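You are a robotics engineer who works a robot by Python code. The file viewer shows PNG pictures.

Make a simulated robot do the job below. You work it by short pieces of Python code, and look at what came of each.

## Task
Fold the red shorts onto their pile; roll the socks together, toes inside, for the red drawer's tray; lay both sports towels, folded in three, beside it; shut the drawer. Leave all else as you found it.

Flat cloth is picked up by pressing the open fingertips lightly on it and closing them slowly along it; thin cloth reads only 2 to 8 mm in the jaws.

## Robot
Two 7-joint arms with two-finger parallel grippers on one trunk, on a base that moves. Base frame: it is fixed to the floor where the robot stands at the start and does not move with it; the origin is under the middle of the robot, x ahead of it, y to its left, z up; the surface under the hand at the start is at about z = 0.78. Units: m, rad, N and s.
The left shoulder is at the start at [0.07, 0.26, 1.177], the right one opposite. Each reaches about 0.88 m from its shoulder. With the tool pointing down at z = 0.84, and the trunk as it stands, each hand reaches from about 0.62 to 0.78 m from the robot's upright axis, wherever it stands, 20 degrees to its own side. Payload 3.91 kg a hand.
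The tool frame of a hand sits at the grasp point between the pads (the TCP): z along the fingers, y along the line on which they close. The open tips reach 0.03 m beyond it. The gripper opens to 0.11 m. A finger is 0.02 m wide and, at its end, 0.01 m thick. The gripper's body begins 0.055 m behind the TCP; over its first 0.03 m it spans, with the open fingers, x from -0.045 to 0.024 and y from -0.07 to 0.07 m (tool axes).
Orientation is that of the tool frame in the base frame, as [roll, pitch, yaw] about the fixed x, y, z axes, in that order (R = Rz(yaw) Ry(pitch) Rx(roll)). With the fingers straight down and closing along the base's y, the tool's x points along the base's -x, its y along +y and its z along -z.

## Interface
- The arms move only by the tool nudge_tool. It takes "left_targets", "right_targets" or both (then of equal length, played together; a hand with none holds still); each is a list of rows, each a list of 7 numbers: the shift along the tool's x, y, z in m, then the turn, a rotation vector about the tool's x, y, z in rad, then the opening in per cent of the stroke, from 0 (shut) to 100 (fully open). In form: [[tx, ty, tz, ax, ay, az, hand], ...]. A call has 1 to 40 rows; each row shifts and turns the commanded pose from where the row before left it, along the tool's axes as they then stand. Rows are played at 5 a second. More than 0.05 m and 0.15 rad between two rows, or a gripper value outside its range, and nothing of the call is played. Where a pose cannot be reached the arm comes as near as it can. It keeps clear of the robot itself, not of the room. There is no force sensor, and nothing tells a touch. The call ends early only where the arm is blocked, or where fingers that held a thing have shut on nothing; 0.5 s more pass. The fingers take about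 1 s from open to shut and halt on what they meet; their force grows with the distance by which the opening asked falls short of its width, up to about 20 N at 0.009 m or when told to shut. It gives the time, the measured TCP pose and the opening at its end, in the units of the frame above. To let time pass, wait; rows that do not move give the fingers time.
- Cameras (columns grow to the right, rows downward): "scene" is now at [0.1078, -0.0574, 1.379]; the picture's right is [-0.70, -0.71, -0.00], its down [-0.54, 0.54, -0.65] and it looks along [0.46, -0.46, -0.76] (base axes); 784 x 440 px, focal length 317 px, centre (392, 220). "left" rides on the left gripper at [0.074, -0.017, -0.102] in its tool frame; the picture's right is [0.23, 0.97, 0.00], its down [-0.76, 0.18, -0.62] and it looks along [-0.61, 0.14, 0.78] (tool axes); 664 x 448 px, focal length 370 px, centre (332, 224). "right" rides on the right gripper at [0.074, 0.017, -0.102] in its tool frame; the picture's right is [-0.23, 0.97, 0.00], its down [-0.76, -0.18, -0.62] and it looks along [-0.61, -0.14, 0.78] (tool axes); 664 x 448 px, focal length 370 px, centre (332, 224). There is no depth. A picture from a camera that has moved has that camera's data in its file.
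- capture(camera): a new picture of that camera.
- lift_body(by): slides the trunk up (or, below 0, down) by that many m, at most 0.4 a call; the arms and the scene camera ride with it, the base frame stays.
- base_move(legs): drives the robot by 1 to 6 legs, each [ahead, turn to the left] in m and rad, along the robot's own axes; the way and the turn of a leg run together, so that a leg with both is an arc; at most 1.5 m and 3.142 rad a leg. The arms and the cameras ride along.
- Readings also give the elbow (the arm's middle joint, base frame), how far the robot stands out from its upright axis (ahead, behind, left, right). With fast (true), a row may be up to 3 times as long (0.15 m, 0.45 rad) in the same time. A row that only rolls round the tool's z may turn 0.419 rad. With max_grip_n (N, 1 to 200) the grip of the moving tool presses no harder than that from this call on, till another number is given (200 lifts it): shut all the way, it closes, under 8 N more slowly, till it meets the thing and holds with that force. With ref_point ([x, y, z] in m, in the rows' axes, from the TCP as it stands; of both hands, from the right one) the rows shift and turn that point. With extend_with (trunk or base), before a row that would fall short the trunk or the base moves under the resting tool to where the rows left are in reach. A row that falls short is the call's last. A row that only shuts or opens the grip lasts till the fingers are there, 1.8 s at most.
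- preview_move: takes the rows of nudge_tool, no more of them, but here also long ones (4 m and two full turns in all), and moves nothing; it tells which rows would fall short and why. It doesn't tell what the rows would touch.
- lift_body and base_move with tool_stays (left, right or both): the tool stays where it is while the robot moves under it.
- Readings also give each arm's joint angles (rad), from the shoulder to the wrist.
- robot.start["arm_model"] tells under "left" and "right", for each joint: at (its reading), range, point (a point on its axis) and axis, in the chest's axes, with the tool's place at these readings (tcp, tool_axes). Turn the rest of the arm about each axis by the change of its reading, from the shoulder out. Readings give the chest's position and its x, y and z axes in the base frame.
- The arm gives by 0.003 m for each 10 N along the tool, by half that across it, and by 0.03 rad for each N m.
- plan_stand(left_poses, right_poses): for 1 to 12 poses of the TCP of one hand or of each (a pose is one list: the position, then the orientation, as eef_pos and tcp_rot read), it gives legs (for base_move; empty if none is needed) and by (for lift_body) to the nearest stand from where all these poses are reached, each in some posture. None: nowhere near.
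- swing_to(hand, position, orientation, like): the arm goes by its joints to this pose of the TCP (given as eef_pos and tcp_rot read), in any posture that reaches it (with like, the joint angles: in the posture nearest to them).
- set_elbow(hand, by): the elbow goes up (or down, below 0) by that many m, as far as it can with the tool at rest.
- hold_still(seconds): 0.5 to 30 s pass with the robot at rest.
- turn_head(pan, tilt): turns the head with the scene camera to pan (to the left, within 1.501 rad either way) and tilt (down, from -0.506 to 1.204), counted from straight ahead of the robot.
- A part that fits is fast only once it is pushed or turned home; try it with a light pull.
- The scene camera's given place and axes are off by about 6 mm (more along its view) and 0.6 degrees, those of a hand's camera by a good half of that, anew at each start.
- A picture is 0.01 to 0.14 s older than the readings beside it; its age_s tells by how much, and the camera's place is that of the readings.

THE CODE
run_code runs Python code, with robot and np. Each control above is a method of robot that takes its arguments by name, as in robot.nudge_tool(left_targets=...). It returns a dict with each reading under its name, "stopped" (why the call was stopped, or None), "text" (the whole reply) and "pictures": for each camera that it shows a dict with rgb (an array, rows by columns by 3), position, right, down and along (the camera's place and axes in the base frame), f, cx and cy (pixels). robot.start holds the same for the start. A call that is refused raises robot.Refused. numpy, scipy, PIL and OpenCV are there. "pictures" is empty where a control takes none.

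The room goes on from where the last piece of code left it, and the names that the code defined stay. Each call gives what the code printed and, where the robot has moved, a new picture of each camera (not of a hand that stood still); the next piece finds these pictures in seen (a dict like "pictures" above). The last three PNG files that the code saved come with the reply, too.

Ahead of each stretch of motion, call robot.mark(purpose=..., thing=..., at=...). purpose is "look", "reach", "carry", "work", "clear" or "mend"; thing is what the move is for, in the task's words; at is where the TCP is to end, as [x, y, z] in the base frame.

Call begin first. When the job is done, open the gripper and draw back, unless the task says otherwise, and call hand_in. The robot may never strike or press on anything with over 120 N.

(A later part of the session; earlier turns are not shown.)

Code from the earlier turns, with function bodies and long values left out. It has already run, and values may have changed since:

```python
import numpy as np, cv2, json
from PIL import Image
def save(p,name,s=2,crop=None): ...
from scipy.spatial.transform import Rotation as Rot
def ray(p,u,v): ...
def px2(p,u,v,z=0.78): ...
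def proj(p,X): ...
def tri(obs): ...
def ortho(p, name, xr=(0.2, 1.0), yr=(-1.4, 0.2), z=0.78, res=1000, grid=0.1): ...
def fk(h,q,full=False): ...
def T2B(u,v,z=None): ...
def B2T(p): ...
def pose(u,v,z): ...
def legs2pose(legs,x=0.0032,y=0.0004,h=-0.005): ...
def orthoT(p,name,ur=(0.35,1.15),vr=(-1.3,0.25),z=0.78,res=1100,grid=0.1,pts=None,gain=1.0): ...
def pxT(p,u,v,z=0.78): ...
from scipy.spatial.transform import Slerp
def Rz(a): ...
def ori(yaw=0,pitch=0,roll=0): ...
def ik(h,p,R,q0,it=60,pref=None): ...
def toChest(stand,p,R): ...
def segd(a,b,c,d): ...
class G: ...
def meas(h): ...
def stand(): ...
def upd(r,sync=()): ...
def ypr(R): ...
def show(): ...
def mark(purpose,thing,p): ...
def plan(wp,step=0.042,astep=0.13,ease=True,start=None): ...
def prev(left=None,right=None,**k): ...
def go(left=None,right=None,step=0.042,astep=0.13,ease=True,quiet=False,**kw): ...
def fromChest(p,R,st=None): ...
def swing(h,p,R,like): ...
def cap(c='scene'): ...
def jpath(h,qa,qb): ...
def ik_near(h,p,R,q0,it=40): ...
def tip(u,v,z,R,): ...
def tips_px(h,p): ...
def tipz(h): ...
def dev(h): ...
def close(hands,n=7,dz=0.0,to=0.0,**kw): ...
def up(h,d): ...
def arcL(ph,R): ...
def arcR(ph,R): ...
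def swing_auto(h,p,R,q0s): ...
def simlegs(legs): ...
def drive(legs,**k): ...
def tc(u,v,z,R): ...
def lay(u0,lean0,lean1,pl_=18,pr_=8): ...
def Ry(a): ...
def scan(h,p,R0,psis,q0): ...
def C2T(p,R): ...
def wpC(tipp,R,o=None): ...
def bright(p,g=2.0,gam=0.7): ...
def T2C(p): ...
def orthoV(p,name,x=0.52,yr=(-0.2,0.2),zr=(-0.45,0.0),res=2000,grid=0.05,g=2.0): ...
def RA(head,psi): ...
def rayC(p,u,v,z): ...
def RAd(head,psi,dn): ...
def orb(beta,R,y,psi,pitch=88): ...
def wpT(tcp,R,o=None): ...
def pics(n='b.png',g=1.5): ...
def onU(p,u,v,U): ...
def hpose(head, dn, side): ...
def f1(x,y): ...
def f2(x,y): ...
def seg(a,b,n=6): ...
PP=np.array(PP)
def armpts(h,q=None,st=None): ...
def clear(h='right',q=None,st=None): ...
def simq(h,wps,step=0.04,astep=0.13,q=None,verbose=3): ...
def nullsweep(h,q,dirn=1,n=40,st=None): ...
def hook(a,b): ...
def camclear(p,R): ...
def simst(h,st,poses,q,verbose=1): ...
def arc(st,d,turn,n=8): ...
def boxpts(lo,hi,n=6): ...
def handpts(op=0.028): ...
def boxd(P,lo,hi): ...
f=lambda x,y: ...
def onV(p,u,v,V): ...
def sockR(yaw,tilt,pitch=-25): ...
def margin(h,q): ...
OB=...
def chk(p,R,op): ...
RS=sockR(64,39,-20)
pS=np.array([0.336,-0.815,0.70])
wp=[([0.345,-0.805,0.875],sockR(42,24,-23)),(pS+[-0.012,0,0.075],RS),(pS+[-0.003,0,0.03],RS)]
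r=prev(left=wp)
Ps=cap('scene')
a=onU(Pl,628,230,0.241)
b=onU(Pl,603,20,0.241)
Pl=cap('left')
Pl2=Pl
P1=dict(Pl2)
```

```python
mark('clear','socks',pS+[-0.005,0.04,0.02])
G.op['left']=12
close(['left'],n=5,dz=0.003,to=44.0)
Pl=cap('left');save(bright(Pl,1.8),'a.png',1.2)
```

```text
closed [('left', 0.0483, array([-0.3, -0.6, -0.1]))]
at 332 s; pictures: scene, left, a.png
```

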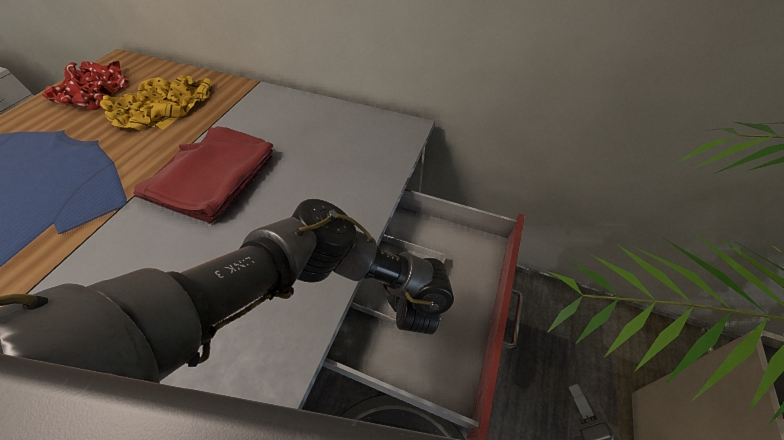

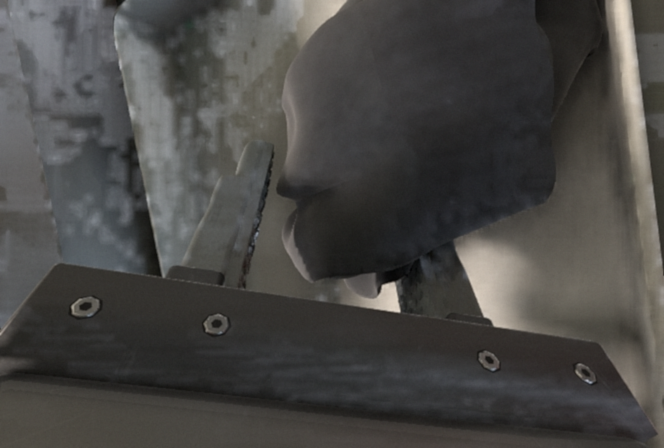

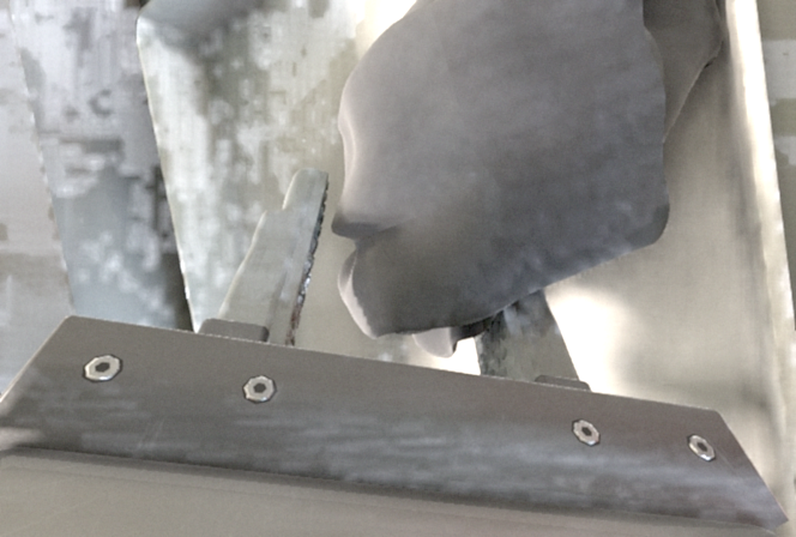

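```python
OB['trayL']=([0.243,-0.737,0.65],[0.475,-0.729,0.69]);OB['trayF']=([0.243,-0.958,0.65],[0.25,-0.729,0.69])
p0=G.cmd['left'][0]
w1=p0+[-0.003,0.022,0.012];w2=p0+[-0.003,0.047,0.026];R3=sockR(50,20,-15);w3=p0+[0.0,0.055,0.085]
print(chk(p0,RS,0.048),chk(w1,RS,0.055),chk(w2,RS,0.055),chk(w3,R3,0.055))
wp=[(w1,RS,50),(w2,sockR(62,35,-19),50),(w3,R3,50),([0.36,-0.77,0.86],sockR(25,5,-10),50)]
r=prev(left=wp,step=[0.015,0.02,0.035,0.042])
```

```text
{'table': 0.017, 'trayL': -0.0, 'trayF': 0.015, 'floor': 0.004, 'sideL': 0.101} {'table': 0.021, 'trayL': 0.017, 'trayF': 0.025, 'floor': 0.014, 'sideL': 0.091} {'table': 0.029, 'trayL': 0.011, 'trayF': 0.04, 'floor': 0.028, 'sideL': 0.068} {'table': 0.035, 'trayL': 0.056, 'trayF': 0.081, 'floor': 0.093, 'sideL': 0.101}
11 rows: every row is in reach
at 333 s; pictures: scene
```

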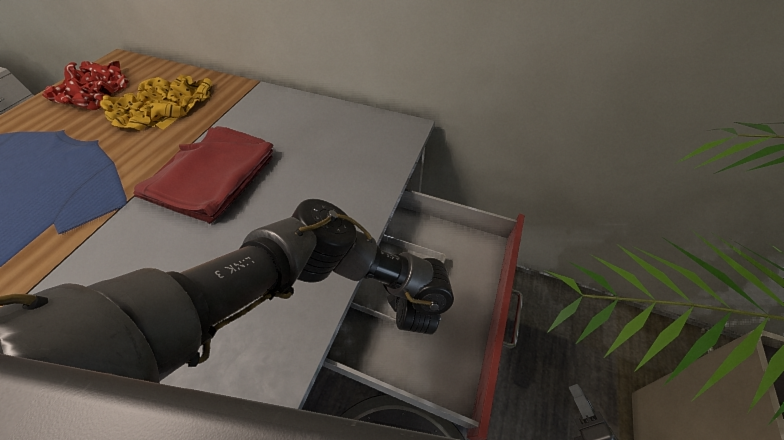

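```python
mark('clear','socks',w3)
go(left=wp[:3],step=[0.015,0.02,0.035])
Pl=cap('left');save(bright(Pl,1.8),'a.png',1.6)
```

```text
t 334.4 stand [  0.187  -0.367 -77.738   1.27 ]
  left [ 0.3363 -0.7601  0.7885] [ 45.  -14.  -20.8] open 0.0543 dev [ 0.3 -0.1  0.5] q [ 1.28  0.   -2.16  1.83 -1.22 -0.85 -0.63] elb [ 0.51 -0.74  1.14]
  right [-0.1064 -0.6937  0.7185] [ 38.2 -31.7 -52.1] open 0.0288 dev [0.2 0.  0.1] q [-0.74  0.57 -0.34  1.85  0.39 -0.07 -1.8 ] elb [-0.29 -0.34  1.01]
at 334 s; pictures: scene, left, a.png
```

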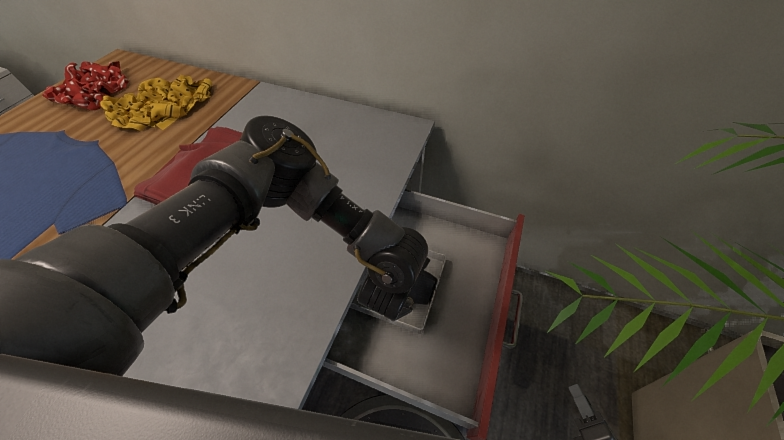

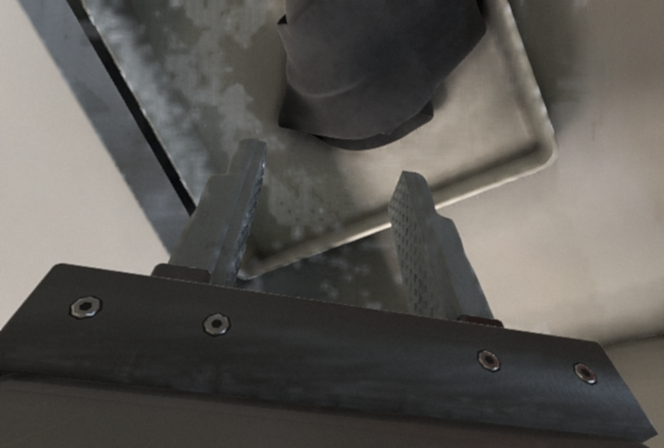

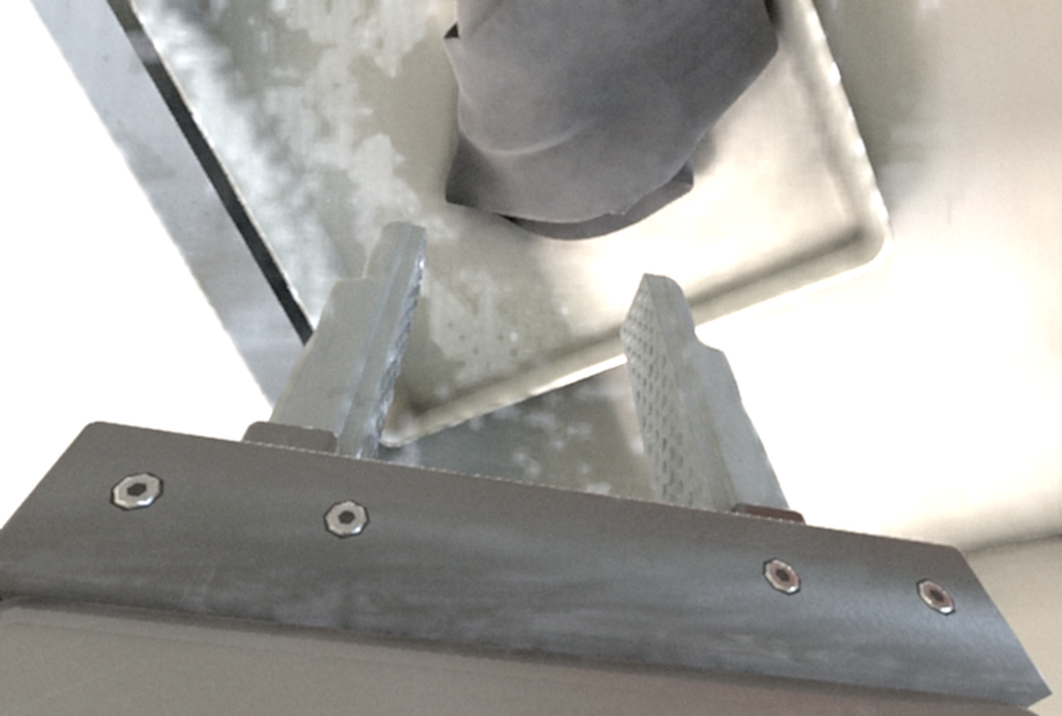

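```python
def cpose(x,y,z,yaw=0,pitch=0,roll=0,st=None):
    st=st or stand();a=np.radians(st[2])
    return (np.array([st[0]+x*np.cos(a)-y*np.sin(a),st[1]+x*np.sin(a)+y*np.cos(a),z]),ori(yaw+st[2],pitch,roll))
pL,RL=cpose(0.40,0.22,0.90,78,0)
wp=[([0.345,-0.74,0.86],sockR(28,8,-8),45),(pL,RL,45)]
r=prev(left=wp)
mark('clear','socks',pL)
if 'every row' in r['text']: go(left=wp)
Ps=cap('scene');save(bright(Ps,2.5),'a.png',9,(345,225,465,340))
```

```text
9 rows: every row is in reach
t 337.1 stand [  0.187  -0.367 -77.852   1.27 ]
  left [ 0.4873 -0.7113  0.8999] [ 0.5 -0.2  0.2] open 0.0513 dev [ 0.1  0.2 -0.1] q [ 1.61  0.54 -2.09  2.16 -1.13 -0.23 -1.78] elb [ 0.7  -0.68  1.27]
  right [-0.1065 -0.6937  0.7185] [ 38.2 -31.7 -52.1] open 0.0288 dev [0.1 0.  0.1] q [-0.74  0.57 -0.34  1.85  0.39 -0.07 -1.8 ] elb [-0.29 -0.34  1.01]
at 337 s; pictures: scene, left, a.png
```

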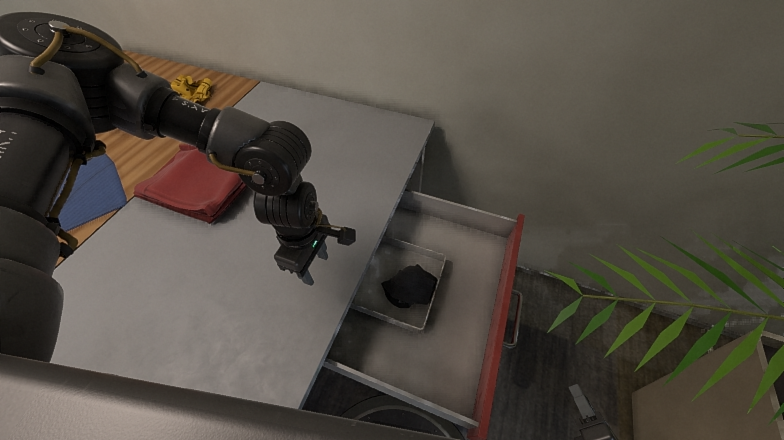

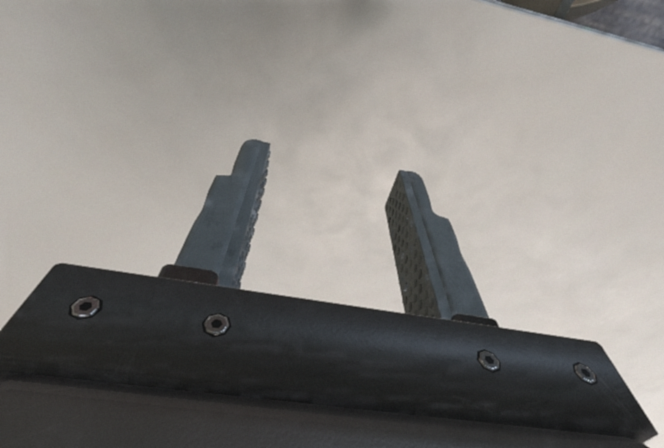

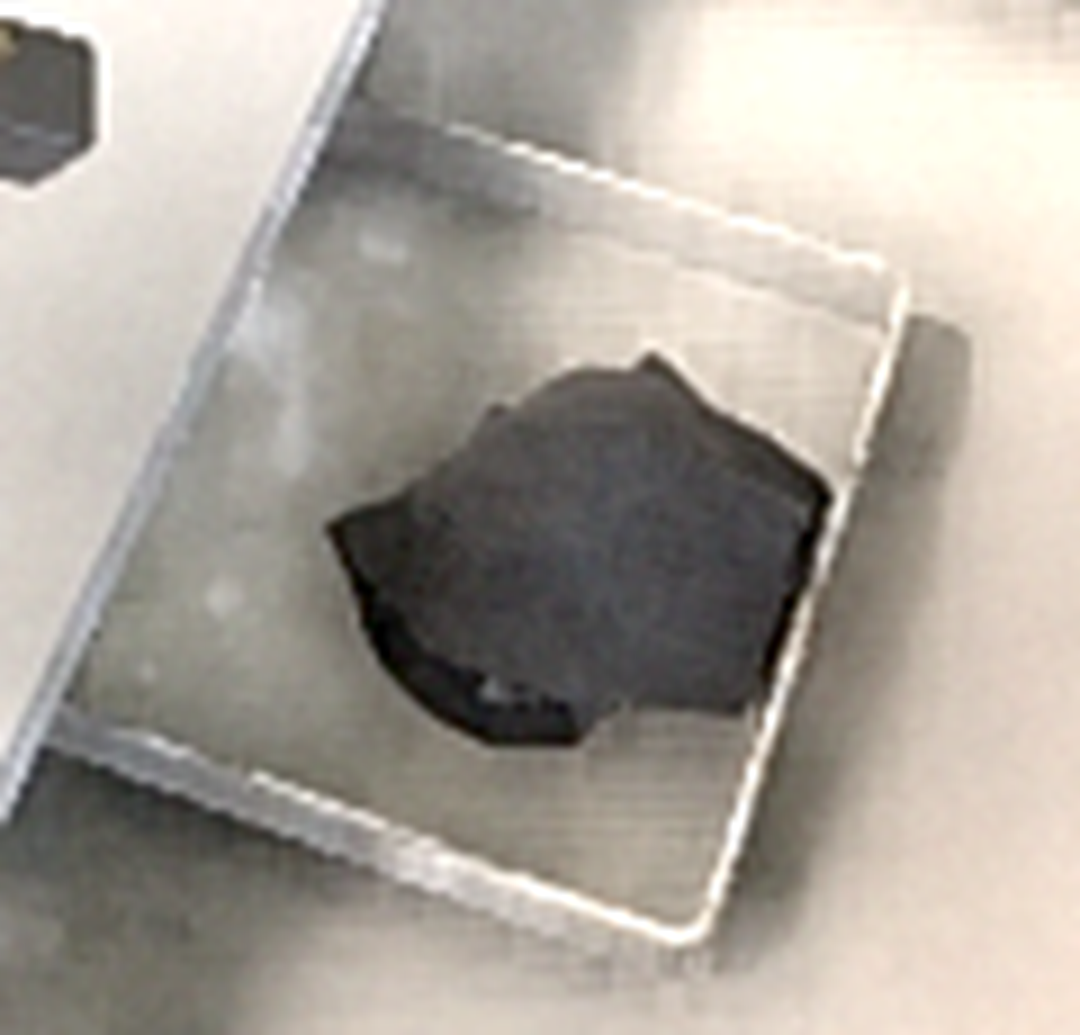

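```python
ims=[cap('scene') for _ in range(6)];Pm=dict(ims[0]);Pm['rgb']=np.mean([i['rgb'].astype(float) for i in ims],0)
Pm['rgb']=np.clip(255*(Pm['rgb']/110)**0.7,0,255).astype(np.uint8)
im=orthoT(Pm,'a.png',(0.22,0.42),(-0.97,-0.72),z=0.675,res=4500,grid=0.02)
Pq=dict(Pl);Pq['rgb']=np.clip(255*(Pl['rgb']/140.)**0.7,0,255).astype(np.uint8)
im=orthoT(Pq,'b.png',(0.22,0.42),(-0.97,-0.72),z=0.675,res=4500,grid=0.02)
```

```text
at 337 s; pictures: a.png, b.png
```

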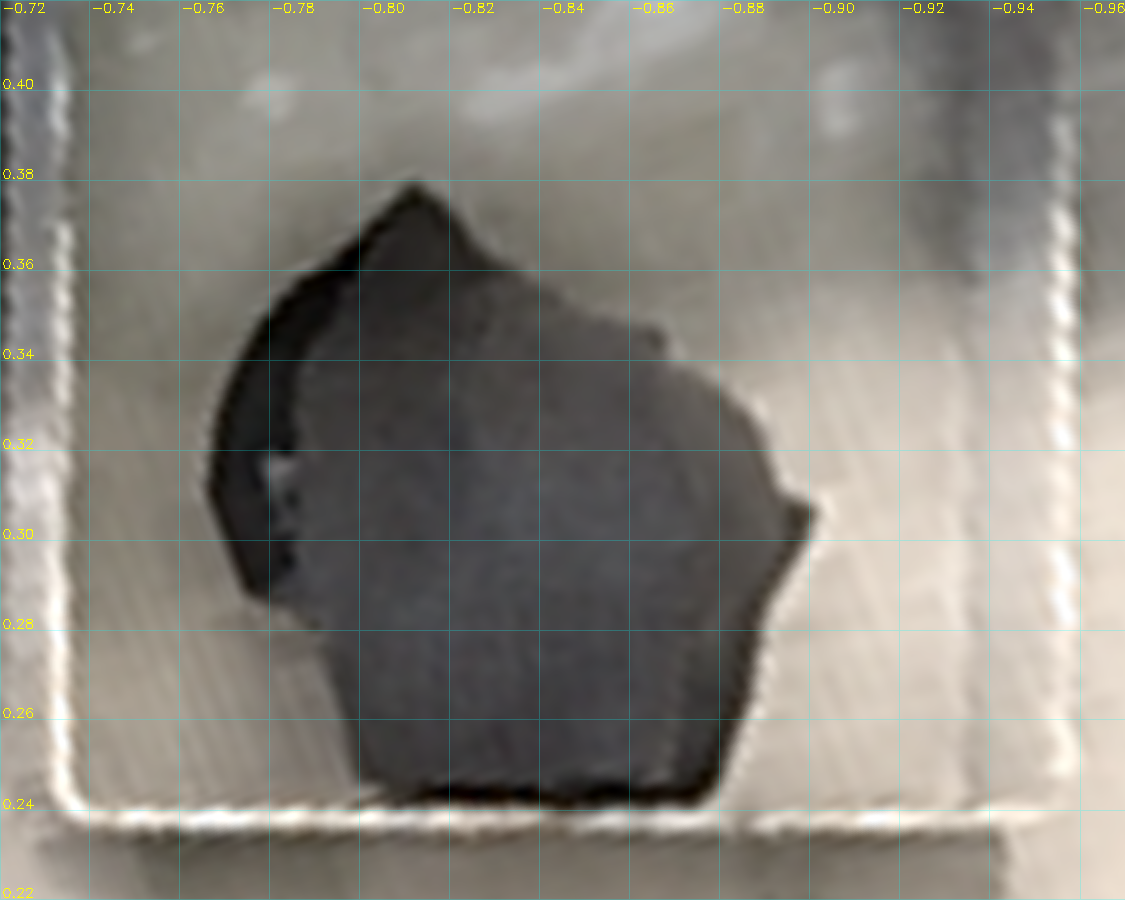

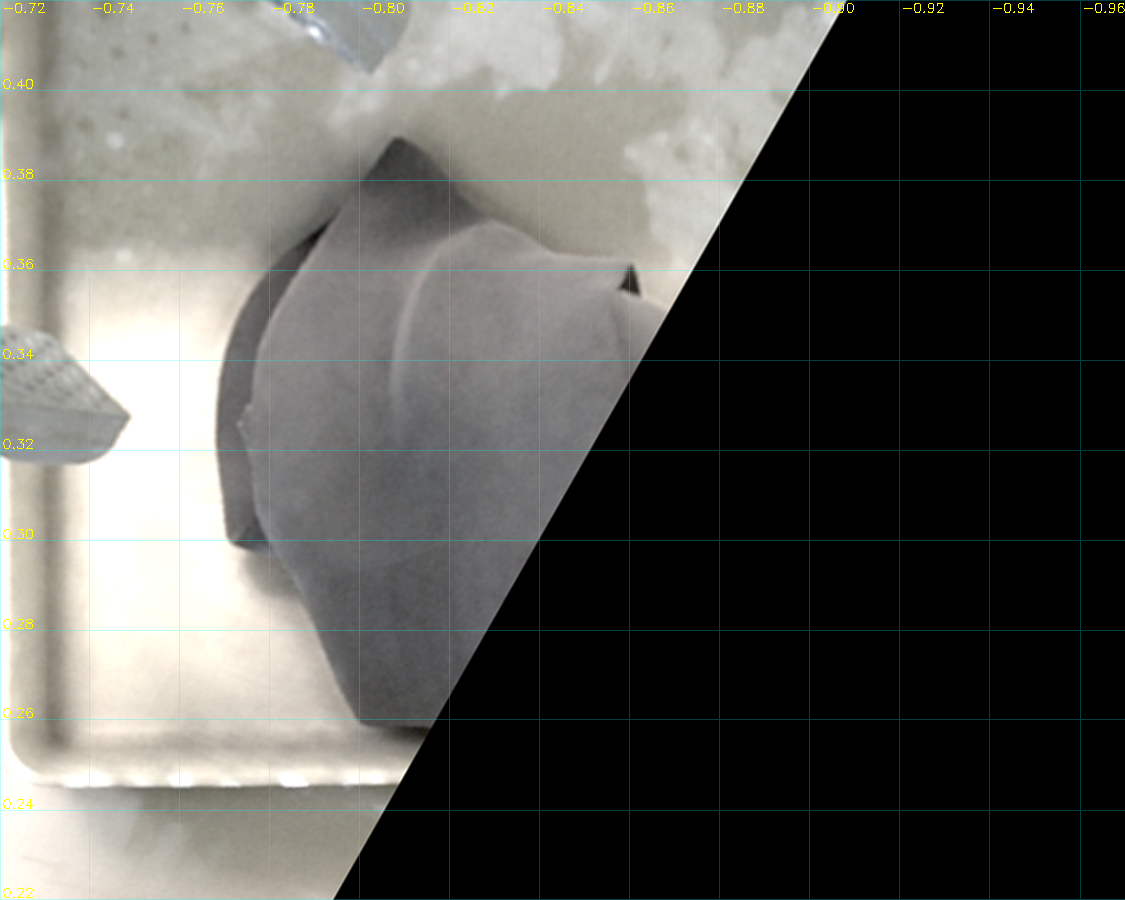

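```python
P0=robot.start['pictures']['scene']
im=orthoT(P0,'a.png',(0.4,1.15),(-0.8,0.0),z=0.783,res=1400,grid=0.05,gain=1.5)
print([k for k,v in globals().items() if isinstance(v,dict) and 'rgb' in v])
```

```text
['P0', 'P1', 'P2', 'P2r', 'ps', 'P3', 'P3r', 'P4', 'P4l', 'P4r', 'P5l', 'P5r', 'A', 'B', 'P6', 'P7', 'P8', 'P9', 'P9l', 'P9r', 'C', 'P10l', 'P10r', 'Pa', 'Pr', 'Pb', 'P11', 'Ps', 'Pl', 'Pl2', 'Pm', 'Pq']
at 337 s; pictures: a.png
```

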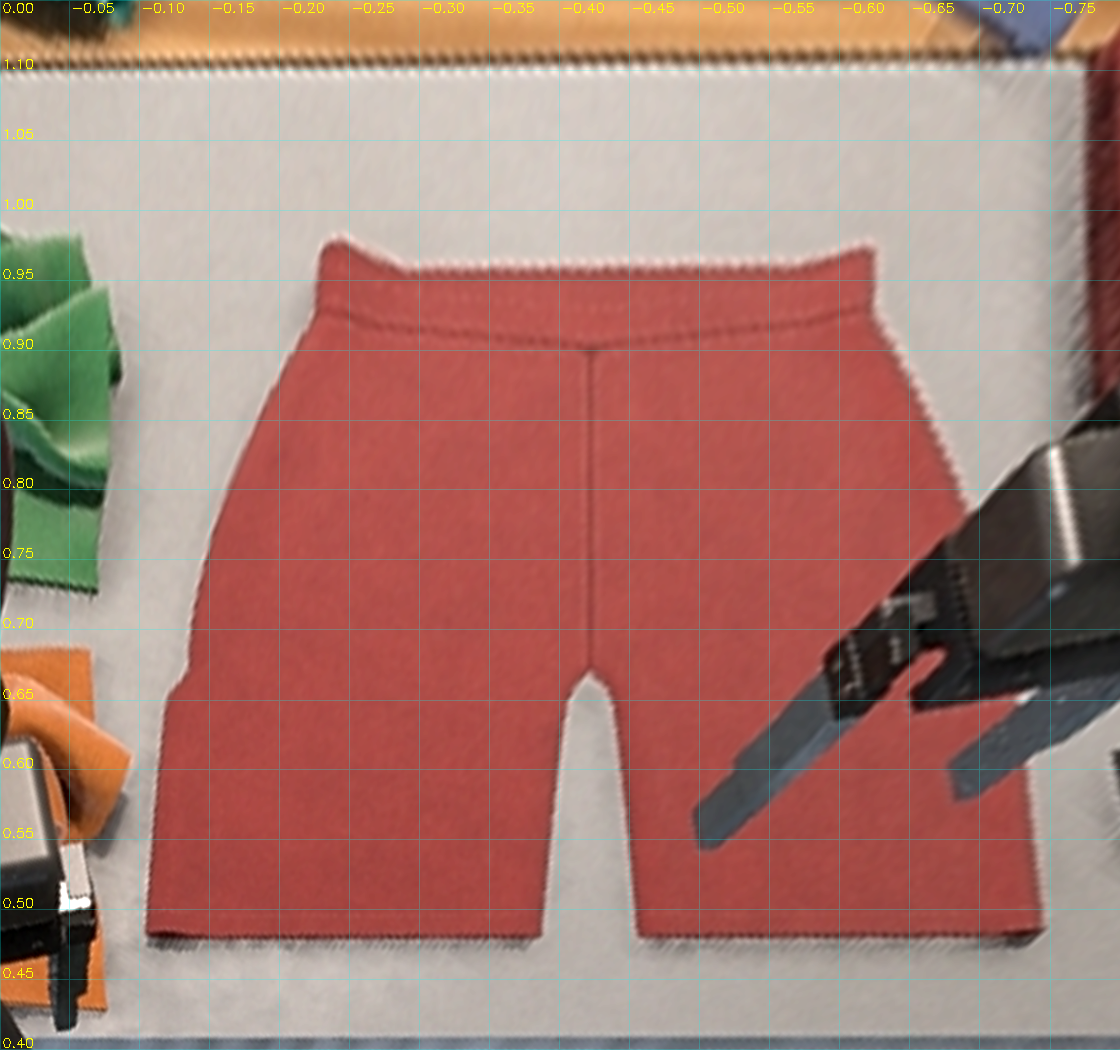

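```python
ims=[orthoT(globals()[k],None,(0.4,0.85),(-1.3,-0.7),z=0.783,res=750,grid=0.1,gain=1.6) for k in ('P1','P2','P3','P4','P6','P7','P8','P9','Pa')]
Image.fromarray(np.vstack([np.hstack(ims[i:i+3]) for i in (0,3,6)])).save('a.png')
```

```text
at 337 s; pictures: a.png
```

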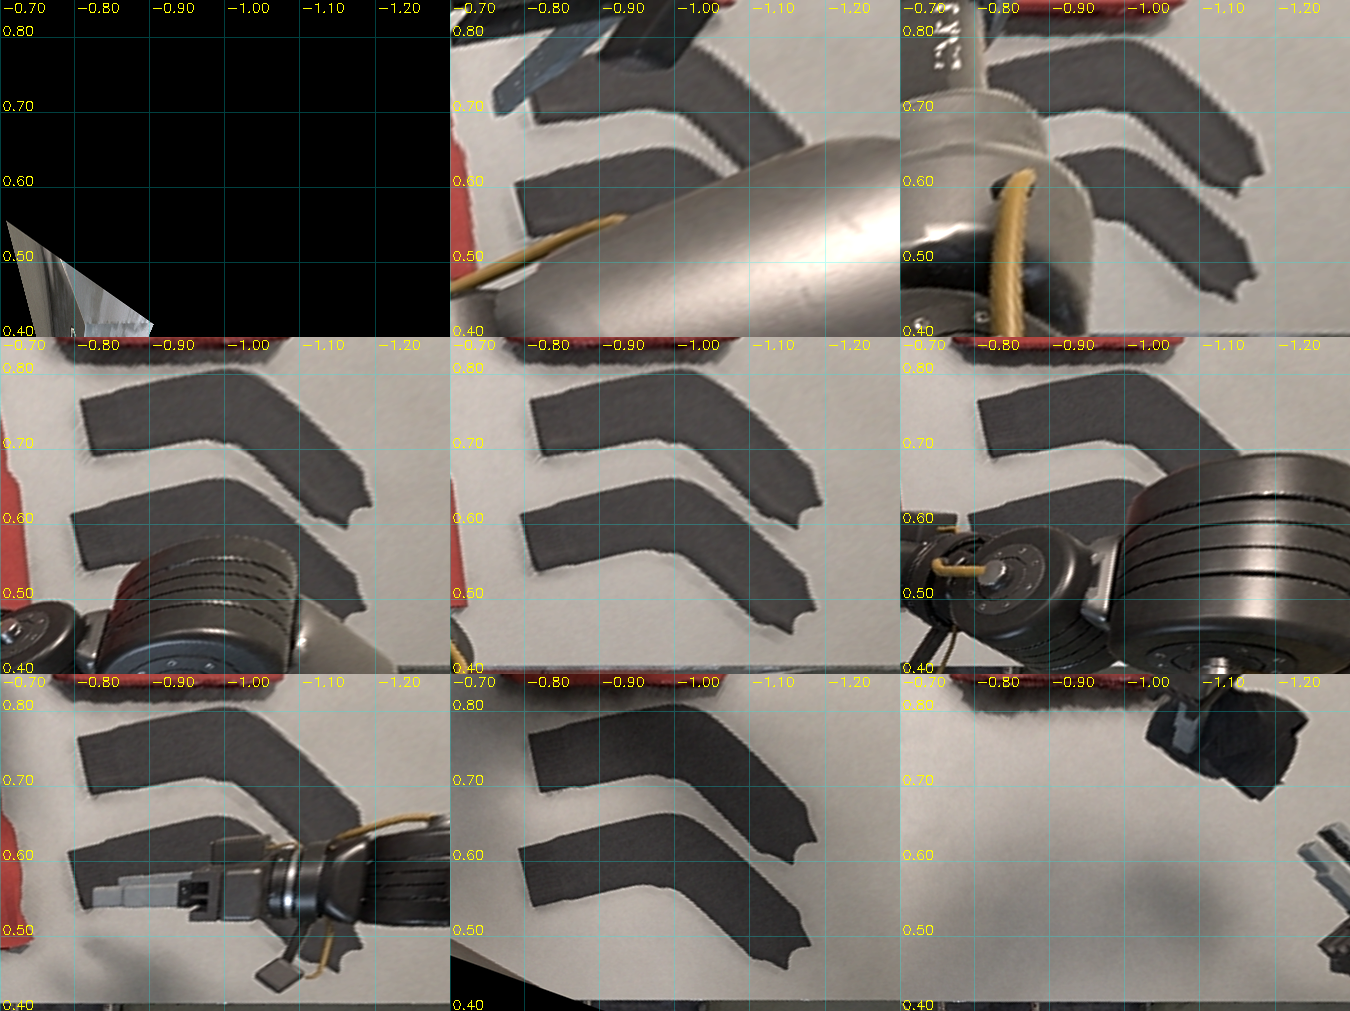

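```python
DR=([0.025,-1.13,0.635],[0.41,-0.565,0.745]);TB=([0.408,-1.42,0.745],[1.11,0.19,0.78])
def armchk(h,q,st):
    pos,R=fk(h,np.array(q));Rw=Rz(np.radians(st[2]));o=np.array([st[0],st[1],st[3]])
    H=(np.vstack([handpts(0.05),boxpts([0.055,-0.02,-0.13],[0.095,0.04,-0.085],3)])@R.T+pos)@Rw.T+o
    ch=armpts(h,q,st);A=np.array([p for i in range(4) for p in seg(ch[i],ch[i+1],8)])
    pal=min(clear(h,q,st)[0],np.linalg.norm(H[::5,None]-PP[None],axis=-1).min())
    return dict(palm=round(float(pal),3),drawer=round(float(min(boxd(H,*DR),boxd(A,*DR)-0.055)),3),table=round(float(min(boxd(H,*TB),boxd(A,*TB)-0.055)),3))
qr=np.array(G.st['right_joint angles'])
for st in arc(stand(),-0.14,8,4): print(np.round(st,2),armchk('right',qr,st))
stA=st;stB=(st[0],st[1],st[2],1.35)
for z in (1.29,1.32,1.35): print(armchk('right',qr,(st[0],st[1],st[2],z)))
# target posture for the far orange corner at S1
S1=(stA[0],stA[1],12,1.35)
qo,e=ik_near('right',*toChest(S1,np.array([0.66,-0.10,0.92]),ori(90,0)),[1.1,0.55,-1.6,2.1,-1.2,-0.7,2]);print('far corner',qo.round(2),e)
for y in (0,30,60,90):
    q,e=ik_near('right',*toChest(S1,np.array([0.55,-0.5,0.92]),ori(y,0)),[1.1,0.55,-1.6,2.1,-1.2,-0.7,2-np.radians(y)]);print(y,q.round(2),round(e,3))
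```

```text
[  0.18  -0.33 -75.85   1.27] {'palm': 0.137, 'drawer': 0.069, 'table': 0.447}
[  0.17  -0.3  -73.85   1.27] {'palm': 0.148, 'drawer': 0.068, 'table': 0.446}
[  0.16  -0.27 -71.85   1.27] {'palm': 0.159, 'drawer': 0.069, 'table': 0.446}
[  0.15  -0.23 -69.85   1.27] {'palm': 0.172, 'drawer': 0.076, 'table': 0.447}
{'palm': 0.157, 'drawer': 0.081, 'table': 0.447}
{'palm': 0.137, 'drawer': 0.086, 'table': 0.449}
{'palm': 0.113, 'drawer': 0.099, 'table': 0.453}
far corner [ 1.3  -0.14 -1.72  1.   -1.33 -0.17  1.35] 4.660495847241928e-16
0 [ 1.09  1.01 -1.63  2.19 -1.33 -0.47  2.91] 0.0
30 [ 1.09  1.01 -1.63  2.19 -1.33 -0.47  2.39] 0.0
60 [ 1.09  1.01 -1.63  2.19 -1.33 -0.47  1.87] 0.0
90 [ 1.09  1.01 -1.63  2.19 -1.33 -0.47  1.34] 0.0
at 337 s; pictures: none, as the robot has not moved
```

```python
FL=np.diag([-1.,-1,1])
def orf(yaw=0,pitch=0,roll=0): return ori(yaw,pitch,roll)@FL
def fromq(h,q,st):
    pos,R=fk(h,np.array(q));Rw=Rz(np.radians(st[2]));return Rw@pos+[st[0],st[1],st[3]],Rw@R
p0,R0=fromq('right',qr,stA);print(p0.round(3),ypr(R0))
Rc=Rz(np.radians(12))@R0
wpR=[(p0+[0.02,0.012,0.085],R0,40),(np.array([0.06,-0.60,0.88]),Rc,45),(np.array([0.15,-0.62,0.92]),Rc,45)]
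q=qr.copy()
for i,(p,R,o) in enumerate(plan({'right':wpR},start={'right':(p0,R0)})['right'][1]):
    q,e=ik_near('right',*toChest(stA,p,R),q,it=10);print(i,round(e,3),q.round(2),armchk('right',q,stA),armpts('right',q,stA)[1].round(2))
for hd in range(-70,25,12):
    st=(stA[0],stA[1],hd,1.27);print(hd,armchk('right',q,st),armchk('left',G.st['left_joint angles'],st))
```

```text
[-0.098 -0.596  0.719] [ 46.  -31.6 -52.2]
0 0.0 [-0.78  0.59 -0.33  1.94  0.4  -0.11 -1.81] {'palm': 0.159, 'drawer': 0.08, 'table': 0.446} [-0.33 -0.27  1.02]
1 0.0 [-0.84  0.61 -0.31  2.09  0.43 -0.2  -1.86] {'palm': 0.133, 'drawer': 0.08, 'table': 0.44} [-0.34 -0.26  1.04]
2 0.0 [-0.87  0.62 -0.31  2.2   0.44 -0.28 -1.91] {'palm': 0.111, 'drawer': 0.088, 'table': 0.433} [-0.35 -0.25  1.04]
3 0.0 [-0.84  0.62 -0.33  2.28  0.42 -0.36 -1.97] {'palm': 0.096, 'drawer': 0.09, 'table': 0.416} [-0.34 -0.26  1.04]
4 0.0 [-0.78  0.58 -0.37  2.35  0.39 -0.46 -2.05] {'palm': 0.088, 'drawer': 0.076, 'table': 0.384} [-0.33 -0.26  1.02]
5 0.0 [-0.69  0.51 -0.42  2.4   0.36 -0.58 -2.14] {'palm': 0.086, 'drawer': 0.076, 'table': 0.348} [-0.3  -0.27  0.99]
6 0.0 [-0.6   0.44 -0.46  2.44  0.34 -0.7  -2.22] {'palm': 0.091, 'drawer': 0.092, 'table': 0.317} [-0.27 -0.28  0.97]
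7 0.0 [-0.53  0.29 -0.48  2.46  0.36 -0.82 -2.37] {'palm': 0.103, 'drawer': 0.108, 'table': 0.291} [-0.22 -0.27  0.94]
8 0.0 [-0.48  0.1  -0.48  2.46  0.39 -0.91 -2.56] {'palm': 0.121, 'drawer': 0.123, 'table': 0.267} [-0.15 -0.26  0.92]
9 0.0 [-0.46  0.   -0.47  2.45  0.4  -0.95 -2.66] {'palm': 0.132, 'drawer': 0.131, 'table': 0.256} [-0.11 -0.25  0.92]
-70 {'palm': 0.132, 'drawer': 0.131, 'table': 0.257} {'palm': 0.463, 'drawer': 0.146, 'table': 0.09}
-58 {'palm': 0.196, 'drawer': 0.131, 'table': 0.194} {'palm': 0.544, 'drawer': 0.201, 'table': 0.09}
-46 {'palm': 0.221, 'drawer': 0.131, 'table': 0.14} {'palm': 0.613, 'drawer': 0.276, 'table': 0.09}
-34 {'palm': 0.237, 'drawer': 0.131, 'table': 0.1} {'palm': 0.678, 'drawer': 0.348, 'table': 0.09}
-22 {'palm': 0.227, 'drawer': 0.147, 'table': 0.096} {'palm': 0.736, 'drawer': 0.412, 'table': 0.09}
-10 {'palm': 0.218, 'drawer': 0.146, 'table': 0.096} {'palm': 0.736, 'drawer': 0.478, 'table': 0.09}
2 {'palm': 0.222, 'drawer': 0.137, 'table': 0.096} {'palm': 0.715, 'drawer': 0.541, 'table': 0.09}
14 {'palm': 0.239, 'drawer': 0.134, 'table': 0.096} {'palm': 0.687, 'drawer': 0.598, 'table': 0.09}
at 337 s; pictures: none, as the robot has not moved
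```

```python
mark('reach','orange sports towel',[0.66,-0.05,0.81])
drive([[-0.14,8]])
p0,R0=meas('right');Rc=Rz(np.radians(15))@R0
wpR=[(p0+[0.025,0.008,0.085],R0,40),(np.array([0.08,-0.615,0.875]),Rc,45),(np.array([0.19,-0.67,0.905]),Rc,45)]
q=np.array(G.st['right_joint angles']);m=[]
for i,(p,R,o) in enumerate(plan({'right':wpR})['right'][1]):
    q,e=ik_near('right',*toChest(stand(),p,R),q,it=10);m.append(min(armchk('right',q,stand()).values()))
print(np.round(m,3))
r=prev(right=wpR)
if 'every row' in r['text'] and min(m)>0.055: go(right=wpR);print(armchk('right',G.st['right_joint angles'],stand()))
```

```text
-> 0.148 -0.233 -69.9
t 338.8 stand [  0.149  -0.234 -69.945   1.27 ]
  left [ 0.4923 -0.5326  0.9008] [ 8.4 -0.1  0.1] open 0.0513 dev [0. 0. 0.] q [ 1.61  0.54 -2.09  2.16 -1.13 -0.23 -1.78] elb [ 0.69 -0.47  1.27]
  right [-0.0979 -0.5964  0.7193] [ 46.  -31.7 -52.2] open 0.0288 dev [0. 0. 0.] q [-0.74  0.57 -0.34  1.85  0.39 -0.07 -1.8 ] elb [-0.32 -0.27  1.01]
[0.079 0.078 0.084 0.084 0.069 0.071 0.083 0.094 0.104 0.112 0.116]
11 rows: every row is in reach
t 341.4 stand [  0.149  -0.234 -69.945   1.27 ]
  left [ 0.4929 -0.5339  0.9001] [ 8.4 -0.1  0.2] open 0.0513 dev [ 0.6 -1.3 -0.7] q [ 1.61  0.53 -2.09  2.16 -1.13 -0.23 -1.78] elb [ 0.69 -0.47  1.27]
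  right [ 0.1911 -0.6717  0.9044] [ 61.1 -31.6 -51.8] open 0.0501 dev [ 1.1 -1.7 -0.6] q [-0.24  0.07 -0.5   2.29  0.33 -1.   -2.47] elb [-0.11 -0.33  0.9 ]
{'palm': 0.136, 'drawer': 0.115, 'table': 0.213}
at 341 s; pictures: scene, right, left
```

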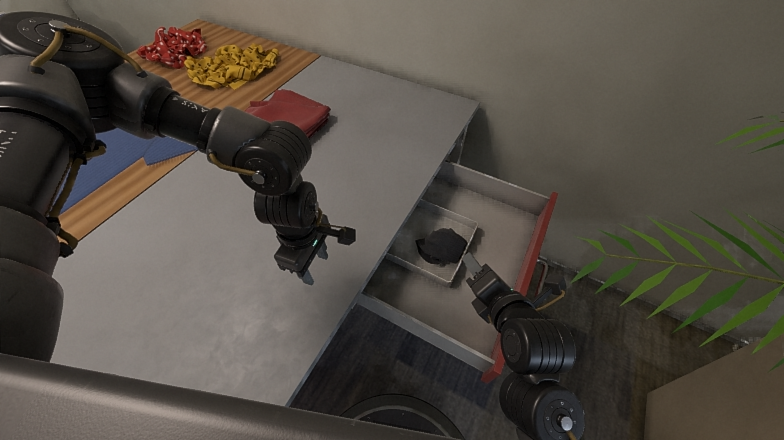

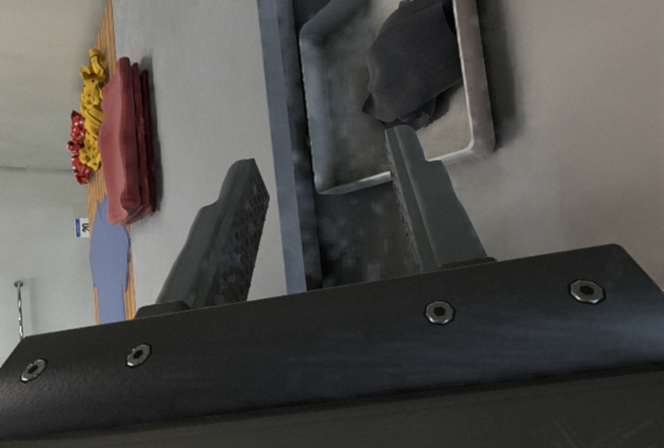

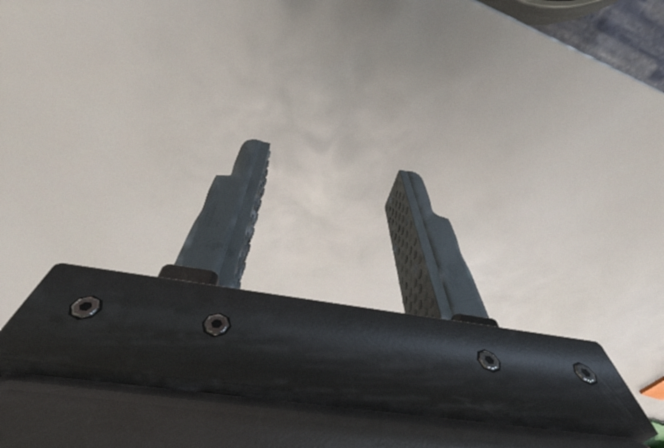

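```python
PsockR=seen['right'];PsockS=seen['scene']
save(bright(PsockR,2.0),'a.png',6,(330,0,500,150))
s0=stand()
qL0=np.array(G.st['left_joint angles']);qR0=np.array([1.3,0.0,-1.7,1.3,-1.2,-0.3,-1.7])
def seqchk(h,st,poses,q,n=4):
    q=np.array(q,float);pp=None
    for nm,p,R in poses:
        worst=9;E=0
        if pp is None: q,e=ik_near(h,*toChest(st,p,R),q);worst=margin(h,q);E=e
        else:
            for t in np.linspace(0,1,n+1)[1:]:
                q,e=ik_near(h,*toChest(st,pp[0]+(p-pp[0])*t,Slerp([0,1],Rot.from_matrix([pp[1],R]))(t).as_matrix()),q,it=12);worst=min(worst,margin(h,q));E=max(E,e)
        pp=(p,R);print(' ',h[0],nm,round(E,3),'m',round(worst,2),q.round(2),armpts(h,q,st)[1].round(2))
    return q
for hd,zt in ((20,1.30),(20,1.35),(28,1.33)):
    st=(s0[0],s0[1],hd,zt);print(st)
    seqchk('left',st,[('pick',tip(0.467,-0.058,0.783,ori(90,15)),ori(90,15)),('lift',np.array([0.50,-0.08,1.10]),ori(40,20))],qL0)
    seqchk('right',st,[('pick',tip(0.652,-0.05,0.783,orf(90,15)),orf(90,15)),('lift',np.array([0.72,-0.42,1.10]),orf(40,20))],qR0)
for zt in (1.30,1.35):
    st=(s0[0],s0[1],-5,zt);print(st)
    for h,v,f,q in (('left',-0.15,ori,[1.6,0.5,-2.1,2,-1,-0.3,-0.3]),('right',-0.58,orf,[1.3,0.5,-1.7,1.8,-1.2,-0.3,-0.3])):
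        seqchk(h,st,[('hang',tc(0.76,v,1.09,f(0,25)),f(0,25)),('laid',tc(0.5,v,0.80,f(0,45)),f(0,45)),('top',tc(0.58,v,0.89,f(0,0)),f(0,0)),('f1',tc(0.68,v,0.80,f(0,-35)),f(0,-35)),('far',tc(0.77,v,0.783,f(0,-10)),f(0,-10)),('f2',tc(0.6,v,0.81,f(0,40)),f(0,40))],q)
```

```text
(np.float64(0.14912538461919503), np.float64(-0.23391395781820534), 20, 1.3)
  l pick 0.0 m 0.17 [ 1.33 -0.17 -2.2   1.71 -1.29 -0.31 -1.54] [0.49 0.07 1.19]
  l lift 0.0 m 0.05 [ 2.   -0.15 -1.78  2.22 -1.42  0.03 -2.03] [0.47 0.07 1.45]
  r pick 0.0 m 0.47 [ 1.16  0.09 -1.7   1.18 -0.99 -0.26 -1.8 ] [ 0.63 -0.34  1.15]
  r lift 0.007 m 0.05 [ 1.65  1.14 -1.46  2.2  -1.42 -0.09 -0.87] [ 0.59 -0.7   1.32]
(np.float64(0.14912538461919503), np.float64(-0.23391395781820534), 20, 1.35)
  l pick 0.0 m 0.23 [ 1.22 -0.17 -2.24  1.55 -1.23 -0.37 -1.66] [0.48 0.07 1.2 ]
  l lift 0.0 m 0.05 [ 1.89 -0.19 -1.87  2.2  -1.42 -0.1  -2.01] [0.49 0.06 1.46]
  r pick 0.0 m 0.44 [ 1.09  0.04 -1.74  1.02 -0.89 -0.23 -1.91] [ 0.61 -0.33  1.17]
  r lift 0.0 m 0.09 [ 1.45  1.14 -1.39  2.17 -1.38 -0.22 -0.93] [ 0.59 -0.7   1.33]
(np.float64(0.14912538461919503), np.float64(-0.23391395781820534), 28, 1.33)
  l pick 0.0 m 0.11 [ 1.26 -0.29 -2.23  1.49 -1.25 -0.31 -1.75] [0.44 0.07 1.2 ]
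  l lift 0.0 m 0.05 [ 1.92 -0.27 -1.8   2.07 -1.42 -0.06 -2.18] [0.45 0.07 1.45]
  r pick 0.0 m 0.54 [ 1.1   0.26 -1.7   1.29 -0.92 -0.33 -1.76] [ 0.66 -0.34  1.16]
  r lift 0.0 m 0.07 [ 1.51  1.37 -1.4   2.3  -1.4  -0.16 -0.87] [ 0.6  -0.7   1.33]
(np.float64(0.14912538461919503), np.float64(-0.23391395781820534), -5, 1.3)
  l hang 0.007 m 0.05 [ 2.23  0.1  -2.44  1.86 -0.74  0.01 -2.95] [0.56 0.01 1.51]
  l laid 0.231 m 0.05 [ 1.18 -0.35 -2.52  2.02 -1.42 -0.76 -1.18] [ 0.54 -0.15  1.14]
  l top 0.072 m 0.05 [ 1.68  0.19 -2.21  1.99 -0.96 -0.13 -2.91] [0.62 0.04 1.32]
  l f1 0.194 m 0.05 [ 1.44 -0.14 -2.52  0.73 -0.23  1.33 -2.95] [ 0.6  -0.08  1.23]
  l far 0.195 m 0.05 [ 1.46 -0.14 -2.52  0.71 -0.38  0.93 -2.95] [ 0.6  -0.08  1.23]
  l f2 0.099 m 0.05 [ 1.35 -0.19 -2.52  1.95 -1.42 -1.02 -2.11] [ 0.59 -0.1   1.2 ]
  r hang 0.0 m 0.12 [ 1.73  0.72 -1.61  1.7  -1.35 -0.21 -0.7 ] [ 0.48 -0.75  1.35]
  r laid 0.0 m 0.23 [ 0.35  1.03 -1.68  2.15  0.89 -0.86 -2.36] [ 0.24 -0.81  1.09]
  r top 0.0 m 0.07 [ 1.34  0.79 -1.64  1.89 -1.4  -0.23 -0.57] [ 0.45 -0.77  1.23]
  r f1 0.251 m 0.05 [ 1.35  0.01 -2.52  0.41 -0.42  1.45 -0.48] [ 0.56 -0.52  1.19]
  r far 0.244 m 0.05 [ 1.29  0.02 -2.52  0.29 -0.49  1.12 -0.58] [ 0.55 -0.52  1.17]
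  r f2 0.0 m 0.32 [ 1.16  0.92 -2.24  2.02  0.19 -0.96 -1.41] [ 0.39 -0.8   1.18]
(np.float64(0.14912538461919503), np.float64(-0.23391395781820534), -5, 1.35)
  l hang 0.004 m 0.05 [ 2.12  0.08 -2.47  1.84 -0.71 -0.09 -2.95] [0.58 0.   1.53]
  l laid 0.21 m 0.05 [ 1.04 -0.35 -2.52  1.81 -1.42 -0.92 -1.4 ] [ 0.52 -0.15  1.15]
  l top 0.063 m 0.05 [ 1.61  0.15 -2.31  1.89 -0.85 -0.18 -2.95] [0.62 0.02 1.34]
  l f1 0.195 m 0.05 [ 1.15 -0.15 -2.52  0.23 -0.08  1.45 -2.95] [ 0.56 -0.09  1.18]
  l far 0.212 m 0.05 [ 1.22 -0.17 -2.52  0.29 -0.23  1.13 -2.95] [ 0.57 -0.09  1.2 ]
  l f2 0.121 m 0.05 [ 1.21 -0.07 -2.44  1.78 -1.29 -1.14 -2.44] [ 0.58 -0.06  1.2 ]
  r hang 0.0 m 0.21 [ 1.64  0.73 -1.64  1.69 -1.26 -0.29 -0.73] [ 0.48 -0.75  1.37]
  r laid 0.0 m 0.36 [ 0.48  0.95 -1.93  1.96  0.93 -0.8  -2.2 ] [ 0.27 -0.8   1.13]
  r top 0.0 m 0.19 [ 1.27  0.77 -1.71  1.79 -1.27 -0.29 -0.66] [ 0.45 -0.76  1.26]
  r f1 0.258 m 0.05 [ 1.26  0.11 -2.52  0.39 -0.03  1.38 -0.11] [ 0.55 -0.55  1.21]
  r far 0.247 m 0.05 [ 1.23  0.09 -2.52  0.32 -0.07  1.11 -0.21] [ 0.54 -0.55  1.2 ]
  r f2 0.003 m 0.05 [ 1.21  0.74 -2.52  1.86  0.38 -0.92 -1.31] [ 0.44 -0.76  1.22]
at 341 s; pictures: a.png
```

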